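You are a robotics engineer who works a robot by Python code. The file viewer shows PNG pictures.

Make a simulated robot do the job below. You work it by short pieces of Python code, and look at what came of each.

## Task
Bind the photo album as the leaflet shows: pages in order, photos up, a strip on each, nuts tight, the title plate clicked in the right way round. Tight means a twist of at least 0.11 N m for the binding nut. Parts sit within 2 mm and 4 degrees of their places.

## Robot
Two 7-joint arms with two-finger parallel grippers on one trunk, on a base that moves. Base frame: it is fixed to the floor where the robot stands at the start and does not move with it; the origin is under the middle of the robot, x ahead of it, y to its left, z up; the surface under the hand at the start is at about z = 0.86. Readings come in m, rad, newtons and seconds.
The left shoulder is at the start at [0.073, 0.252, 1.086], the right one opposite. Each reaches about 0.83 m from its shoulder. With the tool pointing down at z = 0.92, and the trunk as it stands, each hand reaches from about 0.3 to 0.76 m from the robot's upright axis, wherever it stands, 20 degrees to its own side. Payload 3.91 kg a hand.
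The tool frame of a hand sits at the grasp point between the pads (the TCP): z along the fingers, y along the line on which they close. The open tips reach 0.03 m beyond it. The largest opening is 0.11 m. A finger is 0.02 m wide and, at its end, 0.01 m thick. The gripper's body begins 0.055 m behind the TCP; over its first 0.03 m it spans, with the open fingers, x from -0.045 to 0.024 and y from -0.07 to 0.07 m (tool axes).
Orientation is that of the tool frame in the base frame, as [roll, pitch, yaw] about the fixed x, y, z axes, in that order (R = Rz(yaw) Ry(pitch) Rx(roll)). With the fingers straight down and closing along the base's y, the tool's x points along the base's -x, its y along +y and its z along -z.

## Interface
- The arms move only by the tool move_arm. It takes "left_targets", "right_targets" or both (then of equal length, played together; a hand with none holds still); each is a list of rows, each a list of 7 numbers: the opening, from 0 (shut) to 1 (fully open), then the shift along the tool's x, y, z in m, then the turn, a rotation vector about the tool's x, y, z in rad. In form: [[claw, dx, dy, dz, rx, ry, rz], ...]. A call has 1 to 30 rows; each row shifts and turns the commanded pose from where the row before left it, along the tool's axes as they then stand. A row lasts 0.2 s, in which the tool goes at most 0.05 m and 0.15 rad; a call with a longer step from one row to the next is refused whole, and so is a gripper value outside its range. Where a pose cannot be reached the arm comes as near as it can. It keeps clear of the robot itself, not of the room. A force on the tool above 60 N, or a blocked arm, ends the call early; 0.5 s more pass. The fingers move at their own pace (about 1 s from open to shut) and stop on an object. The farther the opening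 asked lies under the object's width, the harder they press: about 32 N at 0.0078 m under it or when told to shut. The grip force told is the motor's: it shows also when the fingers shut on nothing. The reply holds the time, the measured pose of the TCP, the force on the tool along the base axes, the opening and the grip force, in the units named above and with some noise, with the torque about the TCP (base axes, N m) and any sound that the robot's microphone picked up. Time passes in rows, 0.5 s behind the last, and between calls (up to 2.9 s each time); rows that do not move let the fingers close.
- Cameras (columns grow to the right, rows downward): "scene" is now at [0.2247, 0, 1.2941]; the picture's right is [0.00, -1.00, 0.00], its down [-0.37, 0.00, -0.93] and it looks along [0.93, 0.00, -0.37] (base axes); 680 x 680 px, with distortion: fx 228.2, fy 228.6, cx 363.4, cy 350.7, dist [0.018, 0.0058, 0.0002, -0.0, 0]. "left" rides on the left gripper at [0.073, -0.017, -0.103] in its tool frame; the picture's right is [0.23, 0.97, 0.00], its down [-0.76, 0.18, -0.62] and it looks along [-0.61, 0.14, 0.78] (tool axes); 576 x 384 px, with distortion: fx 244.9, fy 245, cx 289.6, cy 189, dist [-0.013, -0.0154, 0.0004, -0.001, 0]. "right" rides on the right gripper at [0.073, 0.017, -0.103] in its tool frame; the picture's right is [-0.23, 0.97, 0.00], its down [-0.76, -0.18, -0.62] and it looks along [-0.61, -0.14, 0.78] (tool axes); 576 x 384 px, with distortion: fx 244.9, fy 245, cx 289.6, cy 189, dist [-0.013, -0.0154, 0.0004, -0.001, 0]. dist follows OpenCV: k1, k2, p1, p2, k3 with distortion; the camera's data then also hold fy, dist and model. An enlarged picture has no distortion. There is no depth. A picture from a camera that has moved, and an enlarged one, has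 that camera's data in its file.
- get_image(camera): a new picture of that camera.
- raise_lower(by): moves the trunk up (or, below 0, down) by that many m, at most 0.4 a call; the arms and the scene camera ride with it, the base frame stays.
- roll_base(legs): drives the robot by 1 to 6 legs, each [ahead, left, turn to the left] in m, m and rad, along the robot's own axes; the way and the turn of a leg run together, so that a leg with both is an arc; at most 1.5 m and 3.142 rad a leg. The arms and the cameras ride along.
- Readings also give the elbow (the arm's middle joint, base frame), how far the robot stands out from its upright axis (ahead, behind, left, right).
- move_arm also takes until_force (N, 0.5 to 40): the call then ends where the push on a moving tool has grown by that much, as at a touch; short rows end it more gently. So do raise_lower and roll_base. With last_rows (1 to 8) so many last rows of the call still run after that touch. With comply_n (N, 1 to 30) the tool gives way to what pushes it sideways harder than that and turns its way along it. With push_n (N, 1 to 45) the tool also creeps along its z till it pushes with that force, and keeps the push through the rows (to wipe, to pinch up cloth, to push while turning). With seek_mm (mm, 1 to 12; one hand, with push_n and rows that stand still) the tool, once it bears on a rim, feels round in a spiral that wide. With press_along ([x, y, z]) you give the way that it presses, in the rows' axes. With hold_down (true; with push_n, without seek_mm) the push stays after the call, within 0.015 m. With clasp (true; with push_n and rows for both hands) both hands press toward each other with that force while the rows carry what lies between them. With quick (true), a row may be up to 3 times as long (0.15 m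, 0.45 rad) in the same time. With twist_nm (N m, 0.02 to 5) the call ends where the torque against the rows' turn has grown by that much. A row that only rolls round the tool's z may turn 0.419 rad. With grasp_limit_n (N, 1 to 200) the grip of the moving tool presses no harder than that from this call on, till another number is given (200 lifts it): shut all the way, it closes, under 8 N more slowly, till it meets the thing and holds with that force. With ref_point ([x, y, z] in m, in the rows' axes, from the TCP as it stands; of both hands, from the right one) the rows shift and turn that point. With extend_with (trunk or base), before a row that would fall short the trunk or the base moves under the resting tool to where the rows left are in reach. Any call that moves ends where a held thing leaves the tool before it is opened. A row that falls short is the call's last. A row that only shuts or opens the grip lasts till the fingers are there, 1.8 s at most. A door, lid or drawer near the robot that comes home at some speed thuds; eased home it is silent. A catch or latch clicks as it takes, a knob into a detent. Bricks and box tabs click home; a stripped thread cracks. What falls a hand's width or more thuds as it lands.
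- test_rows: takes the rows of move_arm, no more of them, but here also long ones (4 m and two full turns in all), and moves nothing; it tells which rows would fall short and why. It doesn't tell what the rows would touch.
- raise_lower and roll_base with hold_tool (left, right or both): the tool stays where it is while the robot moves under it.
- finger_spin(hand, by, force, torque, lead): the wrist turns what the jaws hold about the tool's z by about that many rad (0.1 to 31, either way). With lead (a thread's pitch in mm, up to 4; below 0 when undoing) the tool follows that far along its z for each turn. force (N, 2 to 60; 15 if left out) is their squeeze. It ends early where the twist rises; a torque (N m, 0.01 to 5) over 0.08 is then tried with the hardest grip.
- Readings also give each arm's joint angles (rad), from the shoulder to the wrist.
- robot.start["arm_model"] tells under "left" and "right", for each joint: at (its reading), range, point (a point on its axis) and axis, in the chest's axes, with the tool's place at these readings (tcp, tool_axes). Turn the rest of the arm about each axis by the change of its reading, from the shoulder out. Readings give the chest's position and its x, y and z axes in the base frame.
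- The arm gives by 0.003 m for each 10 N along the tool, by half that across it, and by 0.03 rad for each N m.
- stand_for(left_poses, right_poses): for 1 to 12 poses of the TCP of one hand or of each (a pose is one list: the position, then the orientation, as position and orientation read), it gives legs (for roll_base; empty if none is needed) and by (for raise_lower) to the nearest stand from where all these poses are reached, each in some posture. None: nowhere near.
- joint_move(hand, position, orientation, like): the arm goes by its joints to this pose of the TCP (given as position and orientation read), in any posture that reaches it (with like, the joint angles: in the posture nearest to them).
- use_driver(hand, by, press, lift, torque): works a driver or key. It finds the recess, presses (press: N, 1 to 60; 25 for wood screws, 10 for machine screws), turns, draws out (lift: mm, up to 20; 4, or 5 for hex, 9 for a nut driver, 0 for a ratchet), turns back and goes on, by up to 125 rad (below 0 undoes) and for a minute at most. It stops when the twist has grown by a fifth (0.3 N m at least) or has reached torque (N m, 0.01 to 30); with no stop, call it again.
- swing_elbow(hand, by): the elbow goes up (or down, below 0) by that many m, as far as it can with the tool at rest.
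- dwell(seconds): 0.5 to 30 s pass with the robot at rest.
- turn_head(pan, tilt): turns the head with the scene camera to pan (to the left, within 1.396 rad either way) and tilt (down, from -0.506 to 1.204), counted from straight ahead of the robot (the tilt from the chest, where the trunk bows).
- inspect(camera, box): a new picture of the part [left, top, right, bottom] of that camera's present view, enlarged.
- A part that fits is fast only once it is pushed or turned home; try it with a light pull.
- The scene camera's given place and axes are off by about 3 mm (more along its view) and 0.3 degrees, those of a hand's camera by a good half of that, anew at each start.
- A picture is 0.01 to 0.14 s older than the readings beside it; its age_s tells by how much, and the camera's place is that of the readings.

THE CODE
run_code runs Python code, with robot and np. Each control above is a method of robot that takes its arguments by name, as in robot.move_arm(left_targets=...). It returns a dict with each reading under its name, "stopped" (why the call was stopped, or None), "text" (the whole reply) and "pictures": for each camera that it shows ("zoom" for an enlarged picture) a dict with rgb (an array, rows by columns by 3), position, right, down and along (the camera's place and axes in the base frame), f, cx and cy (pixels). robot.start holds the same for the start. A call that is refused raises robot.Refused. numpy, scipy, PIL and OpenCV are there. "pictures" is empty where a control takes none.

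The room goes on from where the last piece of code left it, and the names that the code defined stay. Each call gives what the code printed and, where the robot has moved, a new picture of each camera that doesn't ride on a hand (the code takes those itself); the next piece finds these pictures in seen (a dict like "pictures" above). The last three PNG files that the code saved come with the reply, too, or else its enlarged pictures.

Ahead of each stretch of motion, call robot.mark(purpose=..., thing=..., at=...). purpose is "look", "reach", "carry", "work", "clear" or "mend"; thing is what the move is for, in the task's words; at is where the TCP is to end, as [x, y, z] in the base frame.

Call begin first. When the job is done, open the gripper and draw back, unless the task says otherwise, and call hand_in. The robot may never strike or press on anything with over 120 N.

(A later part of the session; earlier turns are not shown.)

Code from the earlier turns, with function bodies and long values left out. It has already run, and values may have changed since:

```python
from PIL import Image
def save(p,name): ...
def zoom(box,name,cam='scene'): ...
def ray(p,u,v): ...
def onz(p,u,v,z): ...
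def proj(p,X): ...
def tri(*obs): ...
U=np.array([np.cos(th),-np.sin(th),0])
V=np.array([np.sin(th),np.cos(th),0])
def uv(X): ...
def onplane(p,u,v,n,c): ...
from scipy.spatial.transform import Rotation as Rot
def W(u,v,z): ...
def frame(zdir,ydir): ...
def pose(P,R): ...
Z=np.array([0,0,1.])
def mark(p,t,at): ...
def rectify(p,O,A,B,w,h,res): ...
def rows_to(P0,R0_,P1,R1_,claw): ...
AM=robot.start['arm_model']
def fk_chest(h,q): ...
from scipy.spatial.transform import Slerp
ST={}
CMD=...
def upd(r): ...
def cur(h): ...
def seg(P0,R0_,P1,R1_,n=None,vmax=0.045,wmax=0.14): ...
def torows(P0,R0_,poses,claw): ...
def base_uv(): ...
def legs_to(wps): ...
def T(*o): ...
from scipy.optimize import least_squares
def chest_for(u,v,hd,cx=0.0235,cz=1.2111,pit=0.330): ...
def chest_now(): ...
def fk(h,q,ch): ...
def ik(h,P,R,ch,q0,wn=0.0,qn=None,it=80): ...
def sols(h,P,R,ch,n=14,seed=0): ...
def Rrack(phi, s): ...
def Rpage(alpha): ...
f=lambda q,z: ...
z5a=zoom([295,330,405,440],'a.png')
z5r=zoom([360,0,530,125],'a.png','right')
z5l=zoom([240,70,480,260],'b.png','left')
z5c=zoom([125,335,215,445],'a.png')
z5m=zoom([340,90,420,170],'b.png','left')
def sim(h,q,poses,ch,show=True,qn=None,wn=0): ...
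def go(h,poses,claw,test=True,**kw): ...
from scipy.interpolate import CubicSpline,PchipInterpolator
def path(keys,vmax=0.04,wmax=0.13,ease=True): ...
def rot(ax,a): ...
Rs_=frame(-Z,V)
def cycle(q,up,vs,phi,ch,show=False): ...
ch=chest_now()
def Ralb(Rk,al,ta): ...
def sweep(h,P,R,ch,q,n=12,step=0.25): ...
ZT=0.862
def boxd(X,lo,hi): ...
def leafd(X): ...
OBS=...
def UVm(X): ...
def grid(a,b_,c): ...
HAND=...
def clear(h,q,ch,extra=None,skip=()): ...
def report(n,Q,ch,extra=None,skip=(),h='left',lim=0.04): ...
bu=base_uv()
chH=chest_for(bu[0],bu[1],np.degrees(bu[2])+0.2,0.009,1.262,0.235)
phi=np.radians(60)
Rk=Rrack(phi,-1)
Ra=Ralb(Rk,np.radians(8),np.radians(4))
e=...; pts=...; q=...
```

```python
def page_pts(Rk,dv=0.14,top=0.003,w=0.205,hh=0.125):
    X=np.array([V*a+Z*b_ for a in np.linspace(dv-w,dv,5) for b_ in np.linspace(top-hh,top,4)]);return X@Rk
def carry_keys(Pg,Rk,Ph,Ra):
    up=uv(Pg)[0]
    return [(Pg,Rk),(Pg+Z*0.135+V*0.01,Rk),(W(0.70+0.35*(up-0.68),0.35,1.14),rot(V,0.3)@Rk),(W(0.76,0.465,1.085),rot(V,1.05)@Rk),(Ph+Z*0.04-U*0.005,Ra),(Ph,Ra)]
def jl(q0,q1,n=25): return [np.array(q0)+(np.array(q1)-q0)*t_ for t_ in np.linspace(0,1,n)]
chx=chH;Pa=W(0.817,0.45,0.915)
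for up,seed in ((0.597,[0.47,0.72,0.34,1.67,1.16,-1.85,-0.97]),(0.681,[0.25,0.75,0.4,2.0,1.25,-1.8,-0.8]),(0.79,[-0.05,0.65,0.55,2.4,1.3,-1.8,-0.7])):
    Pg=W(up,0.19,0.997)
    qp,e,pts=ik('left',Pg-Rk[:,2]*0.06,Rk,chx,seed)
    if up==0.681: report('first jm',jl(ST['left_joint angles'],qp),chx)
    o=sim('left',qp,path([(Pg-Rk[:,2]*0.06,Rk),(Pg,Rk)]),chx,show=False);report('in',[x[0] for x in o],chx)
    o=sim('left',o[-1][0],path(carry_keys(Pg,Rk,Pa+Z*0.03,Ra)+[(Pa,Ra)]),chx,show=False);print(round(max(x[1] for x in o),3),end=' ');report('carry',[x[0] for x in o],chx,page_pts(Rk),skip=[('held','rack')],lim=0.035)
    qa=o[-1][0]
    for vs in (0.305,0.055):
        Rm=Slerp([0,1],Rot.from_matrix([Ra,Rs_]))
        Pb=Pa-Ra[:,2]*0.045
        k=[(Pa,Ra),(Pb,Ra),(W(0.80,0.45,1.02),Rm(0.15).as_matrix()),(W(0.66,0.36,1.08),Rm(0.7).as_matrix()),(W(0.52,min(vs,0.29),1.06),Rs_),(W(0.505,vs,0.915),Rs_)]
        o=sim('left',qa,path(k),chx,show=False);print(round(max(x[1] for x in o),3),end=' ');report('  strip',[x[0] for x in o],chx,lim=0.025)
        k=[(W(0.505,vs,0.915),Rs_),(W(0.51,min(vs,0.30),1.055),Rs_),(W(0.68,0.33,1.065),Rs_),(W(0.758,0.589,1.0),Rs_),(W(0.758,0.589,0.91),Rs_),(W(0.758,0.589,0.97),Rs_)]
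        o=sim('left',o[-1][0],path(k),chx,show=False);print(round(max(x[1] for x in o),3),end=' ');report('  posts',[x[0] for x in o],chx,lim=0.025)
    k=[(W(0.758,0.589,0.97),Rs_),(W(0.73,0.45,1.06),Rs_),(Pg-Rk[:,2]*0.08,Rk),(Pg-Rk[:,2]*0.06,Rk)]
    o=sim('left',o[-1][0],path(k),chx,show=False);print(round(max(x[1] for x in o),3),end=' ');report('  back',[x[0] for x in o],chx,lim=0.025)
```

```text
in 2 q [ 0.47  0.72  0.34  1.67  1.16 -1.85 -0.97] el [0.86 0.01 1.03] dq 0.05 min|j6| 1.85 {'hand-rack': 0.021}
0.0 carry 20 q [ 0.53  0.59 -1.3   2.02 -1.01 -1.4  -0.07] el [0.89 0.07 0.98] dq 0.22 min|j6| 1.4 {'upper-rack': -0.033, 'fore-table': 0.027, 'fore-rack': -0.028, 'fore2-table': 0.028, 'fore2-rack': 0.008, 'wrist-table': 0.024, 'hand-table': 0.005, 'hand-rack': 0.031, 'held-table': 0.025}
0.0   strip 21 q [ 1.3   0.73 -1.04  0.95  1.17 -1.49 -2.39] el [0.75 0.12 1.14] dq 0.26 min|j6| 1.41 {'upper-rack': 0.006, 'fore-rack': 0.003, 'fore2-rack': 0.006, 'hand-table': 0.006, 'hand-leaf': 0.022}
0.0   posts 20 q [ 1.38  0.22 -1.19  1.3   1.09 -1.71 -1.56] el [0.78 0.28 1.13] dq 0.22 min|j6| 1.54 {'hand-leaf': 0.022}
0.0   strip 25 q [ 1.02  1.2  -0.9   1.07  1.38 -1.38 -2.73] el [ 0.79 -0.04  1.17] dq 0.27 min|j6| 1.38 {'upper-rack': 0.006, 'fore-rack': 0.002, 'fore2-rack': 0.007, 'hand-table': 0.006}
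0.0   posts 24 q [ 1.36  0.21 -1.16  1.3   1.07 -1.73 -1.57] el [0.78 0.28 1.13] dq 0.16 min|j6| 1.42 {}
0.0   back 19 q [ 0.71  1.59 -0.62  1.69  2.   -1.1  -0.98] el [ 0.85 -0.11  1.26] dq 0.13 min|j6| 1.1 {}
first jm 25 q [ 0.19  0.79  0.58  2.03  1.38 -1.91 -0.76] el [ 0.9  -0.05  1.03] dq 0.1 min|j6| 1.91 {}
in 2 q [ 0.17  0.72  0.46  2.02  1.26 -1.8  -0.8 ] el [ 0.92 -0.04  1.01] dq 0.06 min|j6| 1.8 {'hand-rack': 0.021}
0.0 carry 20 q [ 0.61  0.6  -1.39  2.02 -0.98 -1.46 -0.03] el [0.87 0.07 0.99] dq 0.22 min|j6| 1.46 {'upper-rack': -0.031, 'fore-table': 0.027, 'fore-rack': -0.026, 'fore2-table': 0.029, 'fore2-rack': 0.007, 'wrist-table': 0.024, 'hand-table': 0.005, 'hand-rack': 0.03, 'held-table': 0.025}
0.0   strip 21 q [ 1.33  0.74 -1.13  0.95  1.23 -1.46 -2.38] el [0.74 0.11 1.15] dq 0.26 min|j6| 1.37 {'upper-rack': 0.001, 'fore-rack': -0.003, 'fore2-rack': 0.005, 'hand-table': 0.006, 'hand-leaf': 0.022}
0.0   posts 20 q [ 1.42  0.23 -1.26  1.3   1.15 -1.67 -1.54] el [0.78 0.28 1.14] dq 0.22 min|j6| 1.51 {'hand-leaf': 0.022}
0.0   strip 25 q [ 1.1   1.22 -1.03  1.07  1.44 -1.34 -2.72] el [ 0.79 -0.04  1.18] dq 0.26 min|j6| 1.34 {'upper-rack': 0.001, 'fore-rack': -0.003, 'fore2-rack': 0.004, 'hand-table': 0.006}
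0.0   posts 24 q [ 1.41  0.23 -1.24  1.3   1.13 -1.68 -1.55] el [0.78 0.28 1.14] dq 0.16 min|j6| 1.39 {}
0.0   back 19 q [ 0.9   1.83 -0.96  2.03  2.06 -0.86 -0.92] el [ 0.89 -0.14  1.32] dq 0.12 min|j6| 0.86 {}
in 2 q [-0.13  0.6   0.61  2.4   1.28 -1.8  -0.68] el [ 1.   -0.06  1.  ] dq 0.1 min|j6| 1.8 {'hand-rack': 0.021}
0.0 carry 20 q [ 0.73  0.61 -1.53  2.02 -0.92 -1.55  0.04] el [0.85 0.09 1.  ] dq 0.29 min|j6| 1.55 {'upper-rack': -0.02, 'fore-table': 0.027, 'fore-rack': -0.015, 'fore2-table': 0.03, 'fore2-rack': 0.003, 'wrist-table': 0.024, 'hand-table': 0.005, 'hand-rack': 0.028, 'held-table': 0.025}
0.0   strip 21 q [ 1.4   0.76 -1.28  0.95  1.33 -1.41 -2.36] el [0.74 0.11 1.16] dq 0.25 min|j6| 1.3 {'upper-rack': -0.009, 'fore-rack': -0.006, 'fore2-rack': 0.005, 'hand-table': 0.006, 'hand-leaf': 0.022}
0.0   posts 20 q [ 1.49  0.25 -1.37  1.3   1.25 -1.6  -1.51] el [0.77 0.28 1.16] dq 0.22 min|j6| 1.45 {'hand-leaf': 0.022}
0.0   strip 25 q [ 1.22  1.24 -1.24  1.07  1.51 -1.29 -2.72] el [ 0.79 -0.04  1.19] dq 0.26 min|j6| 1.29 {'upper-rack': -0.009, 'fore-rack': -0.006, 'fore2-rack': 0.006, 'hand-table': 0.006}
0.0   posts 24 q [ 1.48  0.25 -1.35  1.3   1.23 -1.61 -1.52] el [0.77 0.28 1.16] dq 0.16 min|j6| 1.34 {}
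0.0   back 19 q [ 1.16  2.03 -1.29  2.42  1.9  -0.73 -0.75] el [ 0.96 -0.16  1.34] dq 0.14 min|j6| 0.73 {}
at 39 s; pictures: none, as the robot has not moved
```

```python
Ph=Pa+Z*0.045
qh,e,pts=ik('left',Ph,Ra,chx,[0.12,0.31,-0.78,2.05,-1.19,-0.96,-0.32]);print(qh.round(2),uv(pts[3]))
o=sim('left',qh,path([(Ph,Ra),(Pa,Ra),(Pa-Ra[:,2]*0.045,Ra),(Pa-Ra[:,2]*0.05+Z*0.04,Ra)]),chx,show=False);report('down/out',[x[0] for x in o],chx);qo=o[-1][0]
for up,seed in ((0.597,[0.47,0.72,0.34,1.67,1.16,-1.85,-0.97]),(0.681,[0.25,0.75,0.4,2.0,1.25,-1.8,-0.8]),(0.79,[-0.05,0.65,0.55,2.4,1.3,-1.8,-0.7])):
    Pg=W(up,0.19,0.997);qg,e,pts=ik('left',Pg,Rk,chx,seed)
    for nm,kk in (('lift',[(Pg,Rk),(Pg+Z*0.14,Rk)]),('lift+side',[(Pg,Rk),(Pg+Z*0.135+V*0.01,Rk),(W(0.70+0.35*(up-0.68),0.35,1.14),rot(V,0.2)@Rk)])):
        o=sim('left',qg,path(kk),chx,show=False)
        Q=jl(o[-1][0],qh);report(f'{up} {nm} {o[-1][0].round(2)}',Q,chx,page_pts(Rk),lim=0.045)
        if up==0.681:
            for q in Q[::4]:
                P,R,_,_=fk('left',q,chx);X=UVm(P+page_pts(Rk)@R.T);print('     ',uv(P).round(3),X.min(0).round(2),X.max(0).round(2))
for vs in (0.305,0.055):
    qs,e,pts=ik('left',W(0.505,vs,1.0),Rs_,chx,[1.5,0.8,-1.4,1.0,1.5,-1.3,-2.3]);report('to strip',jl(qo,qs),chx)
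```

```text
[ 0.1   0.35 -0.75  2.16 -1.08 -1.01 -0.47] [1.0207 0.055  0.9374]
down/out 5 q [-0.02  0.36 -0.8   2.24 -1.21 -1.03 -0.45] el [1.05 0.03 0.94] dq 0.1 min|j6| 0.96 {'fore-table': 0.03, 'fore2-table': 0.029, 'wrist-table': 0.025, 'hand-table': 0.006}
0.597 lift [ 0.74  0.91  0.25  1.71  1.39 -2.01 -0.73] 25 q [ 0.1   0.35 -0.75  2.16 -1.08 -1.01 -0.47] el [1.02 0.06 0.94] dq 0.1 min|j6| 1.01 {'upper-table': 0.028, 'fore-table': 0.033, 'fore-rack': -0.049, 'fore2-table': 0.024, 'fore2-rack': -0.048, 'wrist-rack': -0.045, 'hand-table': 0.023, 'hand-rack': 0.0, 'held-table': 0.0, 'held-rack': 0.0}
0.597 lift+side [ 0.87  0.69 -0.08  2.09  1.12 -1.92 -0.38] 25 q [ 0.1   0.35 -0.75  2.16 -1.08 -1.01 -0.47] el [1.02 0.06 0.94] dq 0.09 min|j6| 1.01 {'upper-table': 0.024, 'upper-rack': -0.01, 'fore-table': 0.029, 'fore-rack': -0.016, 'fore2-table': 0.027, 'fore2-rack': -0.026, 'wrist-rack': -0.004, 'hand-rack': 0.0, 'held-table': 0.016, 'held-rack': 0.0}
0.681 lift [ 0.47  0.92  0.46  2.05  1.53 -2.   -0.51] 25 q [ 0.1   0.35 -0.75  2.16 -1.08 -1.01 -0.47] el [1.02 0.06 0.94] dq 0.11 min|j6| 1.01 {'upper-table': 0.031, 'fore-table': 0.036, 'fore-rack': -0.026, 'fore2-table': 0.027, 'fore2-rack': -0.026, 'wrist-rack': -0.045, 'hand-table': 0.033, 'hand-rack': 0.0, 'held-table': 0.0, 'held-rack': 0.0}
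      [0.681 0.19  1.137] [0.68 0.13 1.02] [0.68 0.33 1.14]
      [0.647 0.222 1.05 ] [0.61 0.14 0.91] [0.66 0.36 1.06]
      [0.634 0.248 0.978] [0.56 0.15 0.84] [0.65 0.38 0.99]
      [0.642 0.282 0.931] [0.54 0.18 0.8 ] [0.66 0.41 0.95]
      [0.673 0.329 0.913] [0.55 0.22 0.81] [0.69 0.46 0.93]
      [0.731 0.389 0.923] [0.6  0.3  0.86] [0.74 0.53 0.94]
      [0.817 0.45  0.96 ] [0.7  0.38 0.93] [0.82 0.59 0.97]
0.681 lift+side [ 0.86  0.78 -0.14  2.19  1.19 -1.85 -0.25] 25 q [ 0.1   0.35 -0.75  2.16 -1.08 -1.01 -0.47] el [1.02 0.06 0.94] dq 0.09 min|j6| 1.01 {'upper-table': 0.026, 'upper-rack': 0.01, 'fore-table': 0.031, 'fore-rack': -0.006, 'fore2-table': 0.028, 'fore2-rack': -0.02, 'wrist-rack': -0.004, 'hand-rack': 0.0, 'held-table': 0.026, 'held-rack': 0.0}
      [0.7  0.35 1.14] [0.68 0.29 1.02] [0.7  0.49 1.14]
      [0.675 0.375 1.078] [0.62 0.3  0.96] [0.68 0.51 1.08]
      [0.667 0.391 1.025] [0.58 0.31 0.92] [0.68 0.53 1.03]
      [0.676 0.403 0.985] [0.57 0.32 0.89] [0.69 0.54 0.99]
      [0.705 0.415 0.961] [0.58 0.33 0.89] [0.72 0.55 0.97]
      [0.752 0.431 0.953] [0.62 0.35 0.9 ] [0.76 0.57 0.96]
      [0.817 0.45  0.96 ] [0.7  0.38 0.93] [0.82 0.59 0.97]
0.79 lift [ 0.18  0.89  0.72  2.44  1.71 -1.97 -0.27] 25 q [ 0.1   0.35 -0.75  2.16 -1.08 -1.01 -0.47] el [1.02 0.06 0.94] dq 0.12 min|j6| 1.01 {'upper-table': 0.035, 'fore-table': 0.04, 'fore-rack': 0.002, 'fore2-table': 0.03, 'fore2-rack': 0.005, 'wrist-rack': -0.045, 'hand-table': 0.043, 'hand-rack': 0.0, 'held-table': 0.0, 'held-rack': 0.0}
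0.79 lift+side [ 0.89  0.96 -0.29  2.32  1.29 -1.69 -0.08] 25 q [ 0.1   0.35 -0.75  2.16 -1.08 -1.01 -0.47] el [1.02 0.06 0.94] dq 0.1 min|j6| 1.01 {'upper-table': 0.027, 'upper-rack': 0.033, 'fore-table': 0.032, 'fore-rack': 0.002, 'fore2-table': 0.029, 'fore2-rack': -0.013, 'wrist-rack': -0.001, 'hand-rack': 0.0, 'held-table': 0.042, 'held-rack': 0.0}
to strip 25 q [ 1.61  0.84 -1.44  1.08  1.46 -1.5  -2.3 ] el [0.73 0.1  1.21] dq 0.11 min|j6| 1.03 {'upper-table': 0.026, 'upper-rack': -0.031, 'fore-table': 0.026, 'fore-rack': -0.055, 'fore-leaf': -0.022, 'fore2-table': 0.017, 'fore2-rack': -0.052, 'fore2-leaf': -0.019, 'wrist-table': -0.008, 'wrist-rack': -0.015, 'wrist-leaf': -0.012, 'hand-table': 0.0, 'hand-rack': 0.0, 'hand-leaf': 0.0}
to strip 25 q [ 1.51  1.33 -1.39  1.19  1.55 -1.44 -2.68] el [ 0.79 -0.05  1.23] dq 0.11 min|j6| 1.03 {'upper-table': 0.033, 'upper-rack': 0.037, 'fore-table': 0.016, 'fore-rack': -0.055, 'fore2-table': 0.019, 'fore2-rack': -0.052, 'wrist-table': -0.017, 'wrist-rack': -0.045, 'hand-table': 0.0, 'hand-rack': 0.0}
at 39 s; pictures: none, as the robot has not moved
```

```python
import time
from scipy.optimize import minimize
def _skew(a): return np.array([[0,-a[2],a[1]],[a[2],0,-a[0]],[-a[1],a[0],0]])
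MD={}
for h in AM:
    m=AM[h];A=np.array(m['axis']);A/=np.linalg.norm(A,axis=1)[:,None]
    MD[h]=dict(A=A,P=np.array(m['point']),K=[_skew(a) for a in A],K2=[_skew(a)@_skew(a) for a in A],at=np.array(m['at']),tcp=np.array(m['tcp']),T=np.array(m['tool_axes']).T,rg=np.array(m['range']))
I3=np.eye(3)
def fk(h,q,ch):
    m=MD[h];R=ch[1];t_=ch[0];pts=np.empty((7,3));axs=np.empty((7,3));d=np.asarray(q)-m['at'];s=np.sin(d);c=1-np.cos(d)
    for i in range(7):
        pts[i]=R@m['P'][i]+t_;axs[i]=R@m['A'][i]
        R=R@(I3+s[i]*m['K'][i]+c[i]*m['K2'][i]);t_=pts[i]-R@m['P'][i]
    return R@m['tcp']+t_,R@m['T'],pts,axs
def rlog(M):
    v_=np.array([M[2,1]-M[1,2],M[0,2]-M[2,0],M[1,0]-M[0,1]])/2;s=np.linalg.norm(v_)
    return v_ if s<1e-9 else v_/s*np.arctan2(s,(np.trace(M)-1)/2)
def ikf(h,P,R,ch,q,Wt=np.ones(7),it=6):
    rg=MD[h]['rg'];q=np.array(q,float)
    for k in range(it):
        p,Rc,pts,ax=fk(h,q,ch);e=np.r_[P-p,0.3*rlog(R@Rc.T)]
        if np.abs(e).max()<3e-4:break
        d=p-pts;J=np.vstack([ax[:,1]*d[:,2]-ax[:,2]*d[:,1],ax[:,2]*d[:,0]-ax[:,0]*d[:,2],ax[:,0]*d[:,1]-ax[:,1]*d[:,0],0.3*ax.T]);w=Wt.copy()
        for rep in range(2):
            dq=w*(J.T@np.linalg.solve((J*w)@J.T+1e-4*np.eye(6),e))
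            blk=((q<=rg[:,0]+1e-6)&(dq<0))|((q>=rg[:,1]-1e-6)&(dq>0))
            if not blk.any():break
            w[blk]=0
        q=np.clip(q+dq*min(1,0.3/max(np.abs(dq).max(),1e-9)),rg[:,0],rg[:,1])
    return q,np.linalg.norm(e)
def simf(h,q,poses,ch,Wt=np.ones(7)):
    Q=[];E=0
    for P,R in poses:
        q,e=ikf(h,P,R,ch,q,Wt);Q.append(q);E=max(E,e)
    return np.array(Q),E
def carry_keys(Pg,Rk,Ph,Ra,x):
    return [(Pg,Rk),(Pg+Z*0.115,Rk),(W(*x[0:3]),Rot.from_rotvec(W(*x[3:6])).as_matrix()@Rk),(W(*x[6:9]),Rot.from_rotvec(W(*x[9:12])).as_matrix()@Rk),(Ph+Z*0.035,Ra),(Ph,Ra)]
for up,seed in ((0.597,[0.47,0.72,0.34,1.67,1.16,-1.85,-0.97]),(0.681,[0.25,0.75,0.4,2.0,1.25,-1.8,-0.8]),(0.79,[-0.05,0.65,0.55,2.4,1.3,-1.8,-0.7])):
    Pg=W(up,0.19,0.997);qg,e,pts=ik('left',Pg,Rk,chx,seed)
    for x in ([0.66,0.2,1.14,0,0.7,0, 0.72,0.3,1.085,0,1.5,0],[0.68,0.22,1.14,0,0.7,0, 0.76,0.34,1.08,0,1.55,0],[0.68,0.25,1.14,0,0.7,0, 0.79,0.39,1.06,0,1.55,0]):
        t0=time.time();ps=path(carry_keys(Pg,Rk,Pa+Z*0.03,Ra,x));Q,E=simf('left',qg,ps,chx)
        print(up,round(E,3),'j4max',Q[:,3].max().round(2),end=' ');report('',Q[4:],chx,page_pts(Rk),lim=0.024)
```

```text
0.597 0.029 j4max 2.51  18 q [-0.27 -0.4  -0.19  2.12 -0.66 -0.2  -1.44] el [1.24 0.18 0.98] dq 0.22 min|j6| 0.2 {'hand-rack': 0.001, 'held-rack': 0.004}
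0.597 0.053 j4max 2.51  17 q [-0.26 -0.36 -0.21  2.12 -0.8  -0.23 -1.28] el [1.23 0.17 0.97] dq 0.28 min|j6| 0.23 {'hand-rack': 0.007, 'held-rack': 0.0}
0.597 0.054 j4max 2.51  16 q [-0.1   0.08 -0.49  2.12 -1.16 -0.66 -0.62] el [1.12 0.09 0.93] dq 0.38 min|j6| 0.66 {'hand-rack': 0.011, 'held-rack': 0.001}
0.681 0.025 j4max 2.51  18 q [-0.27 -0.4  -0.19  2.12 -0.66 -0.2  -1.44] el [1.24 0.18 0.98] dq 0.21 min|j6| 0.2 {'hand-rack': 0.001, 'held-rack': 0.0}
0.681 0.047 j4max 2.51  17 q [-0.25 -0.29 -0.25  2.12 -0.94 -0.28 -1.09] el [1.22 0.16 0.96] dq 0.31 min|j6| 0.28 {'hand-rack': 0.007, 'held-rack': 0.0}
0.681 0.046 j4max 2.51  16 q [-0.05  0.17 -0.57  2.12 -1.15 -0.77 -0.55] el [1.09 0.07 0.93] dq 0.37 min|j6| 0.77 {'hand-rack': 0.013, 'held-rack': 0.0}
0.79 0.025 j4max 2.51  18 q [-0.27 -0.37 -0.21  2.12 -0.76 -0.22 -1.32] el [1.23 0.18 0.97] dq 0.23 min|j6| 0.22 {'hand-rack': 0.001, 'held-rack': 0.0}
0.79 0.047 j4max 2.51  17 q [-0.22 -0.21 -0.3   2.12 -1.04 -0.36 -0.94] el [1.2  0.14 0.95] dq 0.33 min|j6| 0.36 {'hand-rack': 0.007, 'held-rack': 0.0}
0.79 0.046 j4max 2.51  16 q [ 0.02  0.27 -0.66  2.12 -1.14 -0.88 -0.48] el [1.06 0.06 0.93] dq 0.39 min|j6| 0.88 {'hand-rack': 0.013, 'held-rack': 0.0}
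at 39 s; pictures: none, as the robot has not moved
```

```python
def cost_path(h,q0,keys,ch,extra=None,skipn=0,skipe=0,el=None,need=0.028,skip=()):
    ps=path(keys,ease=False);Q,E=simf(h,q0,ps,ch);rg=MD[h]['rg'];c=300*E*(E>0.002)
    Ps=[keys[0]]+ps
    c+=0.1*sum(np.hypot(np.linalg.norm(a[0]-b_[0])/0.04,np.linalg.norm(rlog(a[1].T@b_[1]))/0.13) for a,b_ in zip(Ps[:-1],Ps[1:]))
    c+=20*np.sum(np.maximum(0,0.09-np.minimum(Q-rg[:,0],rg[:,1]-Q))**2*10)
    c+=3*np.sum(np.maximum(0,np.abs(np.diff(np.vstack([q0,Q]),axis=0))-0.24))
    for q in Q[skipn:len(Q)-skipe]:
        for k,v_ in clear(h,q,ch,extra,skip).items():
            nd=need if k[1]!='table' else 0.02
            if v_<nd: c+=3000*(nd-v_)**2+5*(nd-v_)
    if el is not None: c+=el(uv(fk(h,Q[-1],ch)[2][3]),Q[-1])
    return c
def cma(fn,x0,sig,iters=14,pop=20,seed=0):
    rs=np.random.RandomState(seed);m=np.array(x0,float);s=np.array(sig,float);best=(fn(m),m.copy())
    for it in range(iters):
        X=m+s*rs.randn(pop,len(m));X[0]=best[1];F=np.array([fn(x) for x in X]);o=np.argsort(F)[:5]
        if F[o[0]]<best[0]:best=(F[o[0]],X[o[0]].copy())
        w=np.array([.35,.25,.18,.13,.09]);s=0.75*s+0.25*np.sqrt(w@(X[o]-m)**2);m=w@X[o]
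    return best
def carry_keys(Pg,Rk,Ph,Ra,x):
    return [(Pg,Rk),(Pg+Z*0.125,Rk),(W(*x[0:3]),Rot.from_rotvec(W(*x[3:6])).as_matrix()@Rk),(W(*x[6:9]),Rot.from_rotvec(W(*x[9:12])).as_matrix()@Rk),(Ph,Ra)]
t0=time.time()
Pg=W(0.681,0.19,0.997);qg,e,pts=ik('left',Pg,Rk,chx,[0.1,0.85,0.4,2.0,1.35,-1.65,-0.75]);Ph=Pa+Z*0.04
PP=page_pts(Rk)
fn=lambda x:cost_path('left',qg,carry_keys(Pg,Rk,Ph,Ra,x),chx,PP,skipn=4,el=lambda e,q:200*(e[0]-1.04)**2)
bst=cma(fn,[0.67,0.28,1.15,0,0.6,0, 0.76,0.42,1.07,0,1.35,0],[.02,.03,.015,.1,.15,.1]*2,iters=22);print(time.time()-t0,bst)
XC=bst[1];ps=path(carry_keys(Pg,Rk,Ph,Ra,XC))
for Wt in (np.ones(7),np.array([.5,.5,.7,.7,1,1,1]),np.array([1,1,1,1,.5,.5,.5])):
    Q,E=simf('left',qg,ps,chx,Wt);print(round(E,4),Q[:,3].max().round(2),end='');report('',Q[4:],chx,PP,lim=0.03)
```

```text
8.402509450912476 (np.float64(6.022317778765647), array([ 0.5753,  0.2017,  1.1798,  0.0043,  0.4504, -0.2836,  0.7489,  0.441 ,  1.0964,  0.1459,  1.354 , -0.1037]))
0.0001 2.46 17 q [ 0.12  0.37 -0.78  2.15 -1.09 -1.03 -0.44] el [1.01 0.05 0.94] dq 0.31 min|j6| 1.03 {'upper-table': 0.027, 'fore-rack': 0.021, 'fore2-rack': 0.009, 'hand-rack': 0.007, 'held-rack': 0.018, 'held-leaf': 0.027}
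0.0002 2.46 17 q [ 0.27  0.48 -0.96  2.15 -1.05 -1.2  -0.34] el [0.96 0.05 0.95] dq 0.32 min|j6| 1.19 {'fore-rack': 0.024, 'fore2-table': 0.028, 'fore2-rack': 0.013, 'hand-rack': 0.007, 'held-rack': 0.018, 'held-leaf': 0.027}
0.0001 2.46 17 q [ 0.03  0.27 -0.66  2.15 -1.11 -0.9  -0.52] el [1.05 0.06 0.93] dq 0.3 min|j6| 0.9 {'upper-table': 0.025, 'fore-table': 0.03, 'fore-rack': 0.023, 'fore2-rack': 0.01, 'hand-rack': 0.007, 'held-rack': 0.018, 'held-leaf': 0.027}
at 39 s; pictures: none, as the robot has not moved
```

```python
def scan(P,R,ch,q0):
    q,e,pts=ik('left',P,R,ch,q0);L=[(0,q,pts)]+sweep('left',P,R,ch,q,n=9,step=0.3);L.sort(key=lambda x:x[0]);s=''
    for k,qq,pts in L[::2]:
        c=clear('left',qq,ch);m=min(v_ for kk,v_ in c.items() if kk[0] in('upper','fore','fore2') and kk!=('fore','table') and kk!=('fore2','table'))
        s+=f" {uv(pts[3])[0]:.2f}:{m*1000:.0f}"
    return s
for dvb in (0,-0.05):
  ch2=chest_for(bu[0],bu[1]+dvb,np.degrees(bu[2])+0.2,0.009,1.262,0.235)
  for ph in (45,55):
    for va in (0.405,0.43):
        Ra2=Ralb(Rrack(np.radians(ph),-1),np.radians(8),np.radians(2))
        print(dvb,ph,va,scan(W(0.817,va,0.918),Ra2,ch2,[0.5,0.6,-1.2,2.2,-1.0,-1.2,-0.2]))
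print([ (j,round(np.linalg.norm(fk('left',[1,0.5,-1,j,0,0,0],chH)[2][5]-fk('left',[1,0.5,-1,j,0,0,0],chH)[2][1]),3)) for j in (0.04,0.3,0.5,0.7,0.9,2.3,2.4,2.5)])
print(uv(fk('left',qg,chH)[2][1]))
```

```text
0 45 0.405  0.74:-9 0.74:-10 0.77:-22 0.80:-9 0.85:33 0.92:78 1.00:65 1.09:99 1.13:99 1.16:99
0 45 0.43  0.75:-5 0.75:-7 0.76:-24 0.80:-12 0.85:26 0.92:70 1.01:53 1.09:99 1.14:99 1.16:99
0 55 0.405  0.75:-5 0.75:-9 0.77:-22 0.81:-4 0.87:45 0.94:60 1.03:65 1.13:121 1.19:121 1.21:121
0 55 0.43  0.76:1 0.76:-6 0.77:-23 0.81:-14 0.87:40 0.94:48 1.04:59 1.13:121 1.19:121 1.21:121
-0.05 45 0.405  0.75:0 0.75:-4 0.76:-24 0.80:-13 0.85:32 0.92:57 1.01:45 1.09:97 1.14:99 1.16:99
-0.05 45 0.43  0.76:7 0.76:-0 0.76:-24 0.80:-15 0.85:25 0.92:47 1.01:38 1.09:97 1.14:99 1.17:99
-0.05 55 0.405  0.77:10 0.76:-2 0.77:-23 0.81:-6 0.87:45 0.95:38 1.04:56 1.14:121 1.19:121 1.21:121
-0.05 55 0.43  0.78:18 0.77:3 0.78:-21 0.81:-16 0.87:42 0.95:29 1.05:54 1.14:121 1.20:121 1.21:121
[(0.04, np.float64(0.641)), (0.3, np.float64(0.642)), (0.5, np.float64(0.635)), (0.7, np.float64(0.622)), (0.9, np.float64(0.603)), (2.3, np.float64(0.317)), (2.4, np.float64(0.289)), (2.5, np.float64(0.26))]
[1.0586 0.1436 1.2573]
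at 39 s; pictures: none, as the robot has not moved
```

```python
PHI=np.radians(55);Rk=Rrack(PHI,-1)
Pg=W(0.6815,0.155,0.997);Ppre=Pg-Rk[:,2]*0.125
mark('reach','page 7',Ppre)
r=upd(robot.raise_lower(by=0.05,hold_tool='right'));print(r['text'])
ch=chest_now();print(uv(fk('left',ST['left_joint angles'],ch)[2][1]),uv(fk('left',ST['left_joint angles'],ch)[0]-cur('left')[0]))
qg,e,pts=ik('left',Pg,Rk,ch,[0.1,0.85,0.4,2.0,1.35,-1.65,-0.75]);print(qg,uv(pts[3]))
Q,E=simf('left',qg,seg(Pg,Rk,Ppre,Rk),ch);qp=Q[-1];print(qp,E)
Q=jl(ST['left_joint angles'],qp);report('jm',Q,ch,lim=0.1)
print(np.array([uv(fk('left',q,ch)[0]) for q in Q[::3]]))
```

```text
t: 40.4
left_position: [0.8611, 0.0856, 1.3282]
left_orientation: [-3.14, -0.432, -0.889]
left_wrist_force: [-0.2, -0.1, -0.3]
left_torque: [0.0, -0.02, -0.01]
left_finger_gap: 0.1101
left_grasp_force: 0.0
left_joint angles: [2.501, 0.773, -1.92, 1.682, 2.498, -2.007, 0.963]
left_elbow: [0.7858, -0.154, 1.4317]
right_position: [0.993, 0.4782, 0.9769]
right_orientation: [2.129, -1.051, -1.189]
right_wrist_force: [1.0, 0.1, -0.1]
right_torque: [-0.05, -0.01, -0.03]
right_finger_gap: 0.1101
right_grasp_force: 0.1
right_joint angles: [1.182, 0.34, -1.096, 0.693, -0.771, 1.422, -2.203]
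right_elbow: [1.3436, 0.4308, 1.1077]
trunk travel left (down, up): [-0.511, 0.004]
robot x, y, heading: [1.2711, -0.0063, 2.256]
stands out: [0.632, 0.28, 0.541, 0.412]
chest position: [1.2746, -0.0198, 1.2594]
chest axes: [[-0.6294, 0.7648, -0.1379], [-0.7722, -0.6354, 0.0], [-0.0876, 0.1065, 0.9904]]
head pan, tilt: [0.201, 0.85]
[1.0726 0.1266 1.2566] [-0.0007 -0.0011 -0.    ]
[-0.0216  0.8076  0.5037  1.9374  1.4061 -1.6564 -0.8764] [ 0.9361 -0.0837  1.0358]
[-0.0439  0.9455  0.803   1.9085  1.6216 -1.8817 -0.8447] 1.433407913833732e-05
jm 25 q [-0.04  0.95  0.8   1.91  1.62 -1.88 -0.84] el [ 0.92 -0.11  1.08] dq 0.11 min|j6| 1.88 {'upper-rack': 0.087, 'upper-chair': 0.035, 'fore-rack': 0.092, 'fore-chair': 0.04}
[[0.8062 0.3115 1.3282]
 [0.81   0.3397 1.2938]
 [0.8071 0.3545 1.265 ]
 [0.7937 0.3551 1.2384]
 [0.7699 0.3392 1.2096]
 [0.74   0.304  1.1766]
 [0.7111 0.2478 1.1418]
 [0.6903 0.1721 1.1126]
 [0.6815 0.0833 1.0994]]
at 40 s; pictures: scene
```

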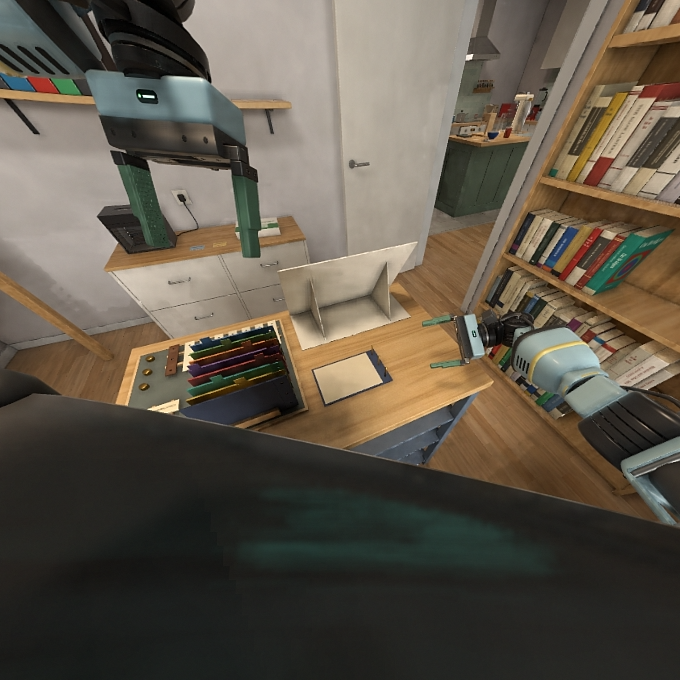

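```python
def jm(h,P,R,like):
    r=upd(robot.joint_move(hand=h,position=[float(x) for x in P],orientation=[float(x) for x in Rot.from_matrix(R).as_euler('xyz')],like=[float(x) for x in like]));CMD[h]=(P.copy(),R.copy())
    Pm,Rm=cur(h)
    print('t',r['t'],r['stopped'],h,'at',uv(Pm).round(4),'err mm',(uv(Pm-P)*1000).round(1),'rot',uv(rlog(Rm@R.T)).round(4),'q',np.round(r[h+'_joint angles'],2),'el',uv(np.array(r[h+'_elbow'])).round(2));return r
r=jm('left',Ppre,Rk,qp)
L7=robot.get_image(camera='left')['pictures']['left']
Image.fromarray(np.asarray(L7['rgb']).astype(np.uint8)).resize((1152,768),Image.BICUBIC).save('a.png')
```

```text
t 47.4 None left at [0.6814 0.0831 1.0991] err mm [-0.1 -0.2 -0.3] rot [-0.0019 -0.0005 -0.001 ] q [-0.38  1.1   0.91  1.91  1.77 -1.64 -0.88] el [ 0.93 -0.15  1.13]
at 47 s; pictures: scene, a.png
```

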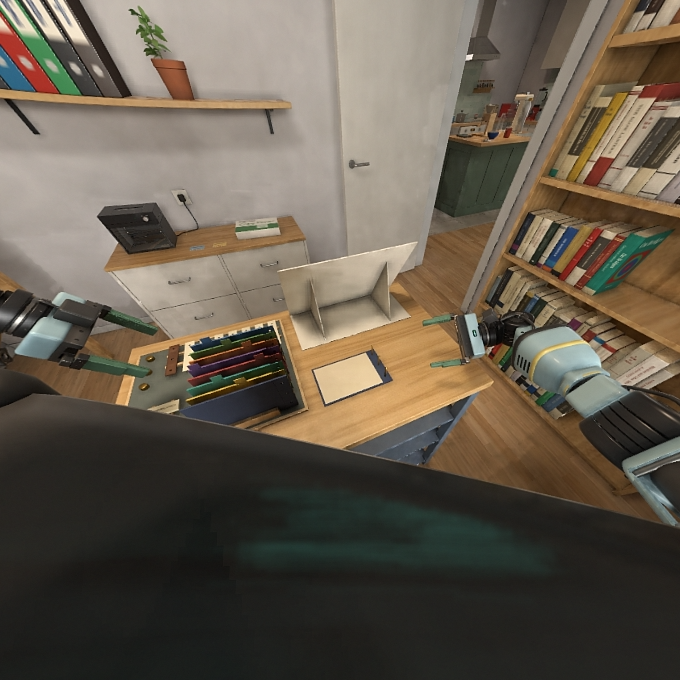

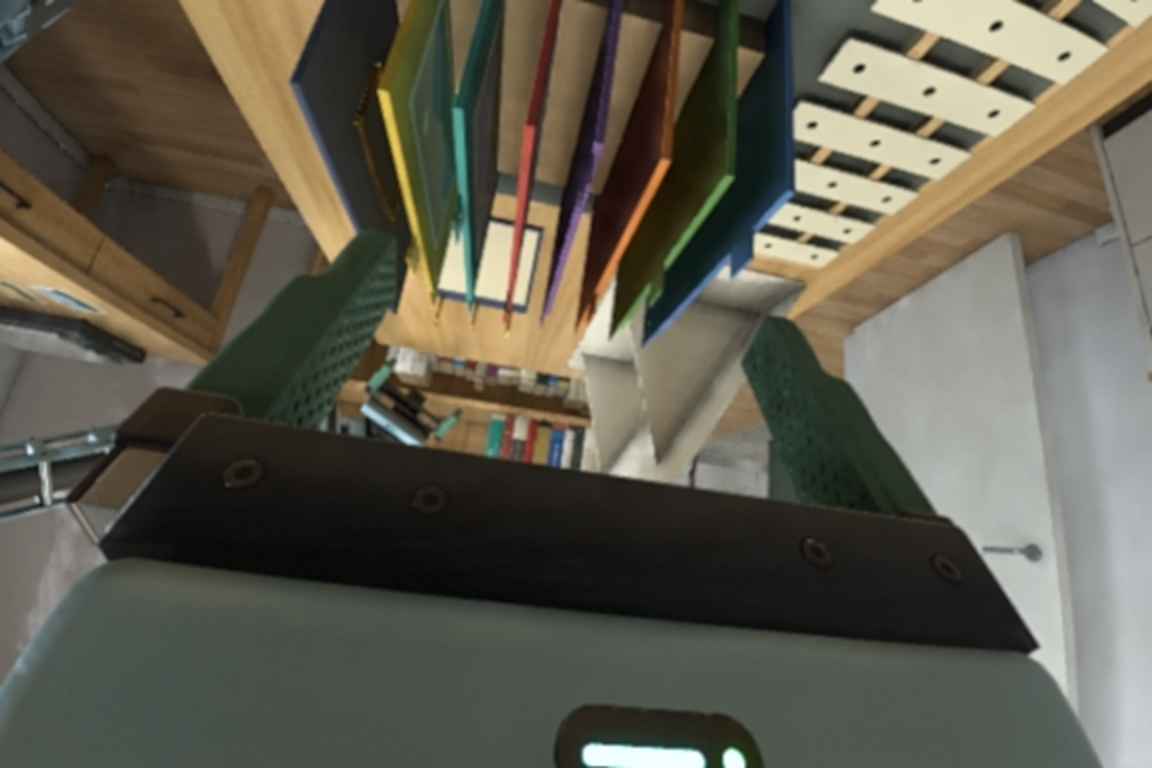

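```python
z7l=zoom([180,10,420,170],'a.png','left')
S7=seen['scene']
z7s=zoom([165,325,275,435],'b.png')
z7a=zoom([305,330,405,430],'c.png')
print(uv(z7l['position']),uv(z7s['position']))
```

```text
[ 0.6987 -0.0348  1.1411] [1.1389 0.37   1.4376]
at 47 s; pictures: a.png, b.png, c.png
```

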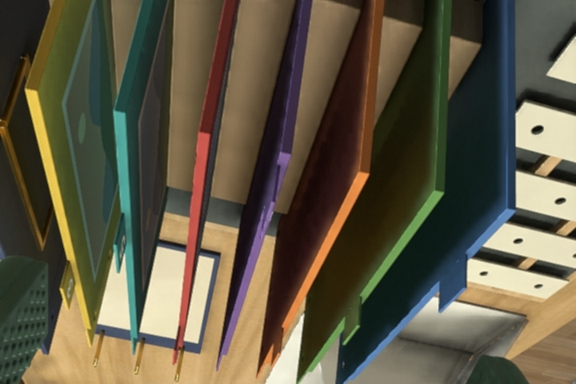

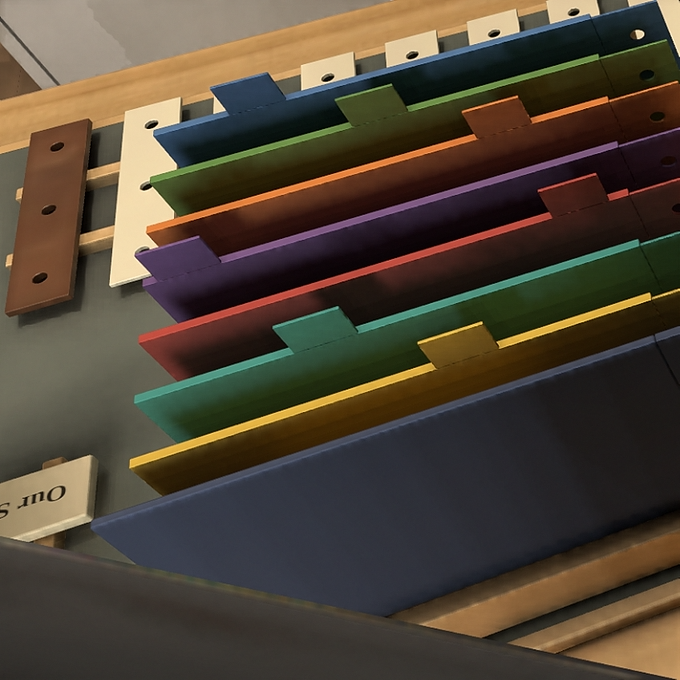

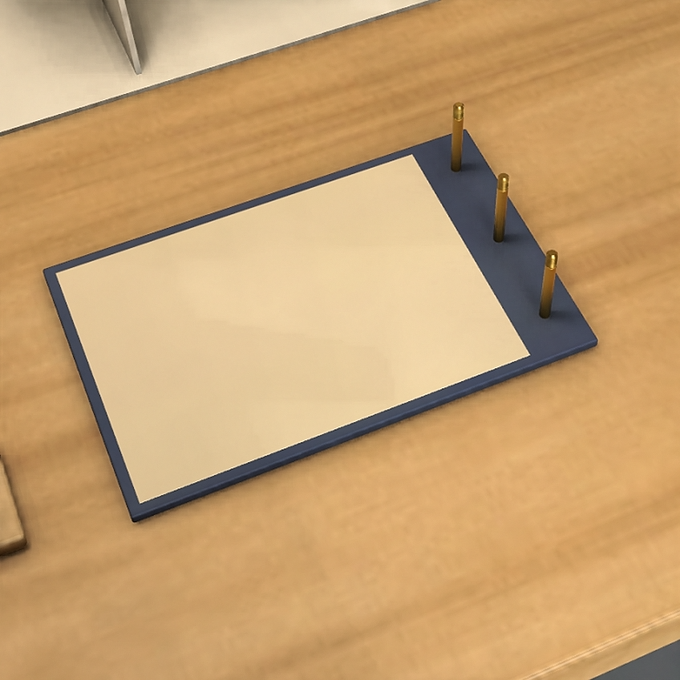

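```python
from scipy.ndimage import map_coordinates,gaussian_filter
def edge(p,a,b_,w=4,n=40,trim=0.12,chan=None):
    im=np.asarray(p['rgb']).astype(float);im=gaussian_filter(im,(0.7,0.7,0))
    a=np.array(a,float);b_=np.array(b_,float);d=(b_-a)/np.linalg.norm(b_-a);nn=np.array([-d[1],d[0]]);s=np.arange(-w,w+.01,0.25);pts=[]
    for t_ in np.linspace(trim,1-trim,n):
        c=a+(b_-a)*t_;X=c+s[:,None]*nn
        if X.min()<1 or X[:,0].max()>im.shape[1]-2 or X[:,1].max()>im.shape[0]-2: continue
        pr=np.stack([map_coordinates(im[...,k],[X[:,1],X[:,0]],order=1) for k in range(3)],1)
        g_=np.linalg.norm(np.gradient(pr,axis=0),axis=1);i=np.argmax(g_);ww=np.maximum(g_-0.5*g_[i],0)*(np.abs(s-s[i])<2.1)
        pts.append(c+nn*(ww@s)/ww.sum())
    pts=np.array(pts);k=np.ones(len(pts),bool)
    for _ in range(4):
        m=pts[k].mean(0);dd=np.linalg.svd(pts[k]-m)[2][0];res=(pts-m)@np.array([-dd[1],dd[0]]);k=np.abs(res)<max(0.25,2.2*np.median(np.abs(res))*1.48)
    return m,dd
def isect(l1,l2):
    t_=np.linalg.solve(np.c_[l1[1],-l2[1]],l2[0]-l1[0]);return l1[0]+t_[0]*l1[1]
def quad(p,cs,w=3):
    Ls=[edge(p,cs[i],cs[(i+1)%4],w) for i in range(4)];return [isect(Ls[i-1],Ls[i]) for i in range(4)]
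z7r=zoom([190,35,355,165],'a.png','right')
z7r2=zoom([222,85,342,165],'b.png','right')
print(quad(z7a,[(530,354),(412,155),(56,273),(139,502)]),quad(z5a,[(531,368),(413,159),(45,282),(122,526)]))
```

```text
[array([529.8598, 354.7642]), array([411.7187, 153.761 ]), array([ 55.155 , 272.7574]), array([139.2802, 503.1543])] [array([531.7207, 367.8871]), array([412.4416, 157.5117]), array([ 43.8794, 281.3356]), array([122.3396, 526.7821])]
at 47 s; pictures: a.png, b.png
```

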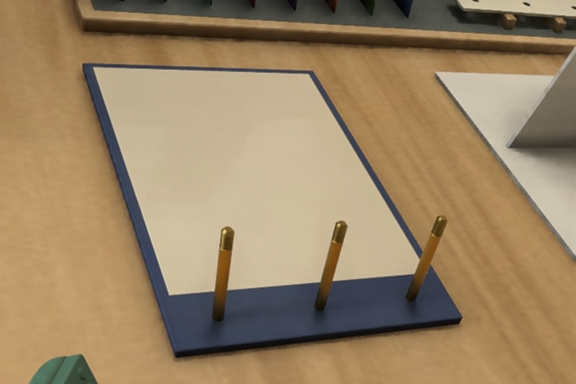

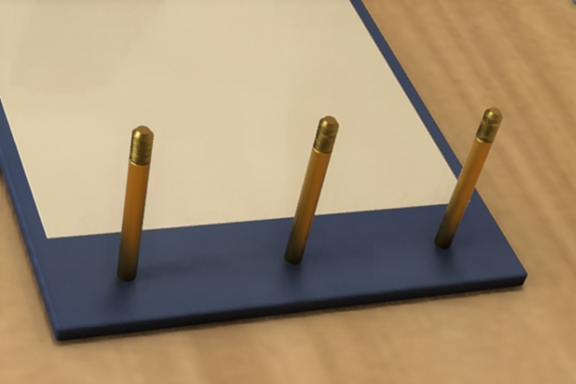

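```python
OBSV=[]  # (cam, shot id, picture, point id, px, sigma)
def add(cam,sid,p,d,sg=0.8):
    for k,q in d.items(): OBSV.append((cam,sid,p,k,np.array(q,float),sg))
nm=['pTL','pBL','pBR','pTR']
add('scene','s7',z7a,dict(zip(nm,quad(z7a,[(530,354),(412,155),(56,273),(139,502)]))),0.4)
add('scene','s5',z5a,dict(zip(nm,quad(z5a,[(531,368),(413,159),(45,282),(122,526)]))),0.4)
qq=quad(z7r,[(169,295),(428,274),(310,73),(94,67)],w=2);print(qq)
add('right','r7',z7r,dict(zip(nm,qq)),0.5)
add('right','r5',z5r,dict(pTL=(104.5,218),pBL=(206.5,348.5),pBR=(485.5,127)),0.7)
add('scene','s7',z7a,dict(t0=(552,256),t1=(503,179),t2=(459,108),b0=(545,314),b1=(499,238),b2=(456,167)))
add('scene','s5',z5a,dict(t0=(555,266),t1=(505,185),t2=(460,112),b0=(548,325),b1=(501,245),b2=(457,172)))
add('right','r7',z7r2,dict(t0=(142,136),t1=(327,126),t2=(490,118),b0=(127,275),b1=(294,258),b2=(443,243)),1.0)
add('right','r5',z5r,dict(t0=(121,277),t1=(161.5,327),t2=(199,373)),1.0)
add('left','l7',z7l,dict(c3=(32,91),c5=(119,111),c1=(204,132),c7=(285,152),c2=(365,173),c4=(441,192),c6=(512,210)),1.0)
add('scene','s7',z7s,dict(c3=(130,464),c5=(135,399),c1=(140,339),c7=(144,281),c2=(148,230),c4=(151,179),c6=(155,131),cc=(92,524)),1.0)
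add('scene','s5',z5c,dict(c3=(168,491),c5=(184,412),c1=(198,338),c7=(212,268),c2=(225,204),c4=(237,144),c6=(248,89),cc=(104,574)),1.2)
add('left','l5',z5m,dict(c3=(316,151),c5=(339,225),c1=(360,297),cc=(318,66)),1.0)
add('left','l7',z7l,dict(t0=(95,364),t1=(136,372),t2=(177,380)),1.5)
add('left','l5',z5l,dict(pBR=(81,265),pTR=(32,165)),1.2)
def corr(p,x):
    C=np.array([p['right'],p['down'],p['along']],float).T;u_,s_,vt=np.linalg.svd(C);C=u_@vt
    C2=C@Rot.from_rotvec(x[3:]).as_matrix();q=dict(p);q['position']=np.array(p['position'])+C@x[:3];q['right'],q['down'],q['along']=C2.T;return q
def album_pts(a):
    u0,v0,z0,yaw,pit,ht,pw0,pw1,ph=a
    o=W(u0,v0,z0);u_=rot(Z,yaw)@U;v_=rot(Z,yaw)@V
    d={f'b{i}':o+u_*pit*(1-i) for i in range(3)};d.update({f't{i}':d[f'b{i}']+Z*ht for i in range(3)})
    d.update(pTL=o-v_*pw0+u_*ph,pBL=o-v_*pw0-u_*ph,pBR=o-v_*pw1-u_*ph,pTR=o-v_*pw1+u_*ph);return d
def bundle():
    cams=['scene','left','right'];sids=sorted({o[1] for o in OBSV});A0=np.array([0.757,0.589,0.867,0,0.046,0.044,0.016,0.193,0.0625])
    free=sorted({o[3] for o in OBSV}-set(album_pts(A0)));X0=[tri(*[(o[2],*o[4]) for o in OBSV if o[3]==k])[0] for k in free]
    def unpack(x):
        cm={c:x[6*i:6*i+6] for i,c in enumerate(cams)};k=18;sh={s:x[k+6*i:k+6*i+6] for i,s in enumerate(sids)};k+=6*len(sids)
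        pts=album_pts(x[k:k+9]);pts.update({f_:x[k+9+3*i:k+12+3*i] for i,f_ in enumerate(free)});return cm,sh,pts,x[k:k+9]
    def res(x):
        cm,sh,pts,a=unpack(x);r_=[];cache={}
        for c,s,p,k,q,sg in OBSV:
            if id(p) not in cache: cache[id(p)]=corr(p,cm[c]+sh[s])
            r_+=list((proj(cache[id(p)],pts[k])-q)/sg)
        for c in cams: r_+=list(cm[c]/(np.array([.002,.002,.003,.004,.004,.004])*(1 if c=='scene' else 0.6)))
        for s in sids: r_+=list(sh[s]/np.array([.0004]*3+[.001]*3))
        return np.array(r_)
    x0=np.r_[np.zeros(18+6*len(sids)),A0,np.ravel(X0)];so=least_squares(res,x0,x_scale=1e-3,loss='soft_l1',f_scale=2)
    cm,sh,pts,a=unpack(so.x);r_=res(so.x)
    print('rms',np.sqrt(np.mean(r_[:2*len(OBSV)]**2)),[(o[1],o[3],r_[2*i:2*i+2].round(1)) for i,o in enumerate(OBSV) if np.abs(r_[2*i:2*i+2]).max()>2.2])
    for c in cams:print(c,cm[c]*1000)
    for s in sids:print(s,(sh[s]*1000).round(1))
    print('album',a);return cm,sh,pts,a
CM,SH,PT,AL=bundle()
for k in ['cc','c3','c5','c1','c7','c2','c4','c6']:print(k,uv(PT[k]))
```

```text
[array([168.6544, 294.7544]), array([427.3983, 272.5082]), array([308.1639,  73.4031]), array([92.1411, 66.5814])]
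rms 0.593491338738108 []
scene [-1.0699  1.9881  5.2207 -5.3621  2.7559  0.5387]
left [-0.4372 -0.6514  1.2067  2.1867  0.2754  1.2765]
right [ 0.2878  0.61   -1.1798  1.5609  1.8259  1.2334]
l5 [ 0.  -0.1  0.1  0.4 -0.   0.3]
l7 [-0.1  0.  -0.1 -0.1  0.1 -0.1]
r5 [-0.1  0.1 -0.1 -0.1 -0.   0.4]
r7 [ 0.2 -0.1  0.   0.4  0.3 -0.2]
s5 [-0.   0.1  0.  -0.2  0.2  0.3]
s7 [-0.   0.   0.  -0.1 -0.1 -0.3]
album [0.7568 0.5884 0.8638 0.0011 0.0459 0.0428 0.0158 0.1921 0.0626]
cc [0.7925 0.1186 1.0031]
c3 [0.7642 0.1233 0.9936]
c5 [0.7363 0.123  0.9933]
c1 [0.7083 0.123  0.9931]
c7 [0.6802 0.1231 0.9932]
c2 [0.652 0.123 0.993]
c4 [0.6237 0.1229 0.993 ]
c6 [0.5959 0.1231 0.9931]
at 47 s; pictures: none, as the robot has not moved
```

```python
def CC(p,cam): return corr(p,CM[cam])
def shot(cam,box=None,name=None):
    p=robot.get_image(camera=cam)['pictures'][cam] if box is None else robot.inspect(camera=cam,box=[int(round(b_)) for b_ in box])['pictures']['zoom']
    if name: save(p,name)
    return CC(p,cam)
def look(cam,X,half,name=None):
    p=shot(cam);q=proj(p,X);hw=half*(1.5 if cam!='scene' else 1)
    return shot(cam,[q[0]-hw,q[1]-half,q[0]+hw,q[1]+half],name)
c7=CC(z7l,'left')
print([uv(onplane(c7,*q,V,0.123)) for q in [(306,8),(296,80),(286,148)]],[uv(onz(c7,*q,0.9931)) for q in [(262,235),(240,300),(226,345)]])
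ZT=0.860
RACK={7:0.6802,6:0.5959,5:0.7363,4:0.6237,3:0.7642,2:0.652,1:0.7083,0:0.7925}
Pg=W(RACK[7],0.155,0.990);Phov=Pg-Rk[:,2]*0.062
mark('reach','page 7',Pg)
ps=seg(*CMD['left'],Phov,Rk,n=4)
r=go('left',ps,0.145)
L8=shot('left',[200,40,380,220],'a.png')
```

```text
[array([0.6805, 0.123 , 0.9257]), array([0.6803, 0.123 , 0.9609]), array([0.6804, 0.123 , 0.9911])] [array([0.6795, 0.1701, 0.9931]), array([0.6802, 0.2268, 0.9931]), array([0.6802, 0.2833, 0.9931])]
left at [0.6793 0.1197 1.0421] err mm [-0.9  0.3  1.3] rot [-0.0019 -0.0013  0.0004] gap 0.0165 grip 0.0 F [-0.  -0.2 -0.3] q [-0.36  1.09  0.69  1.93  1.7  -1.46 -0.88] el [ 0.93 -0.15  1.12]
at 49 s; pictures: scene, a.png
```

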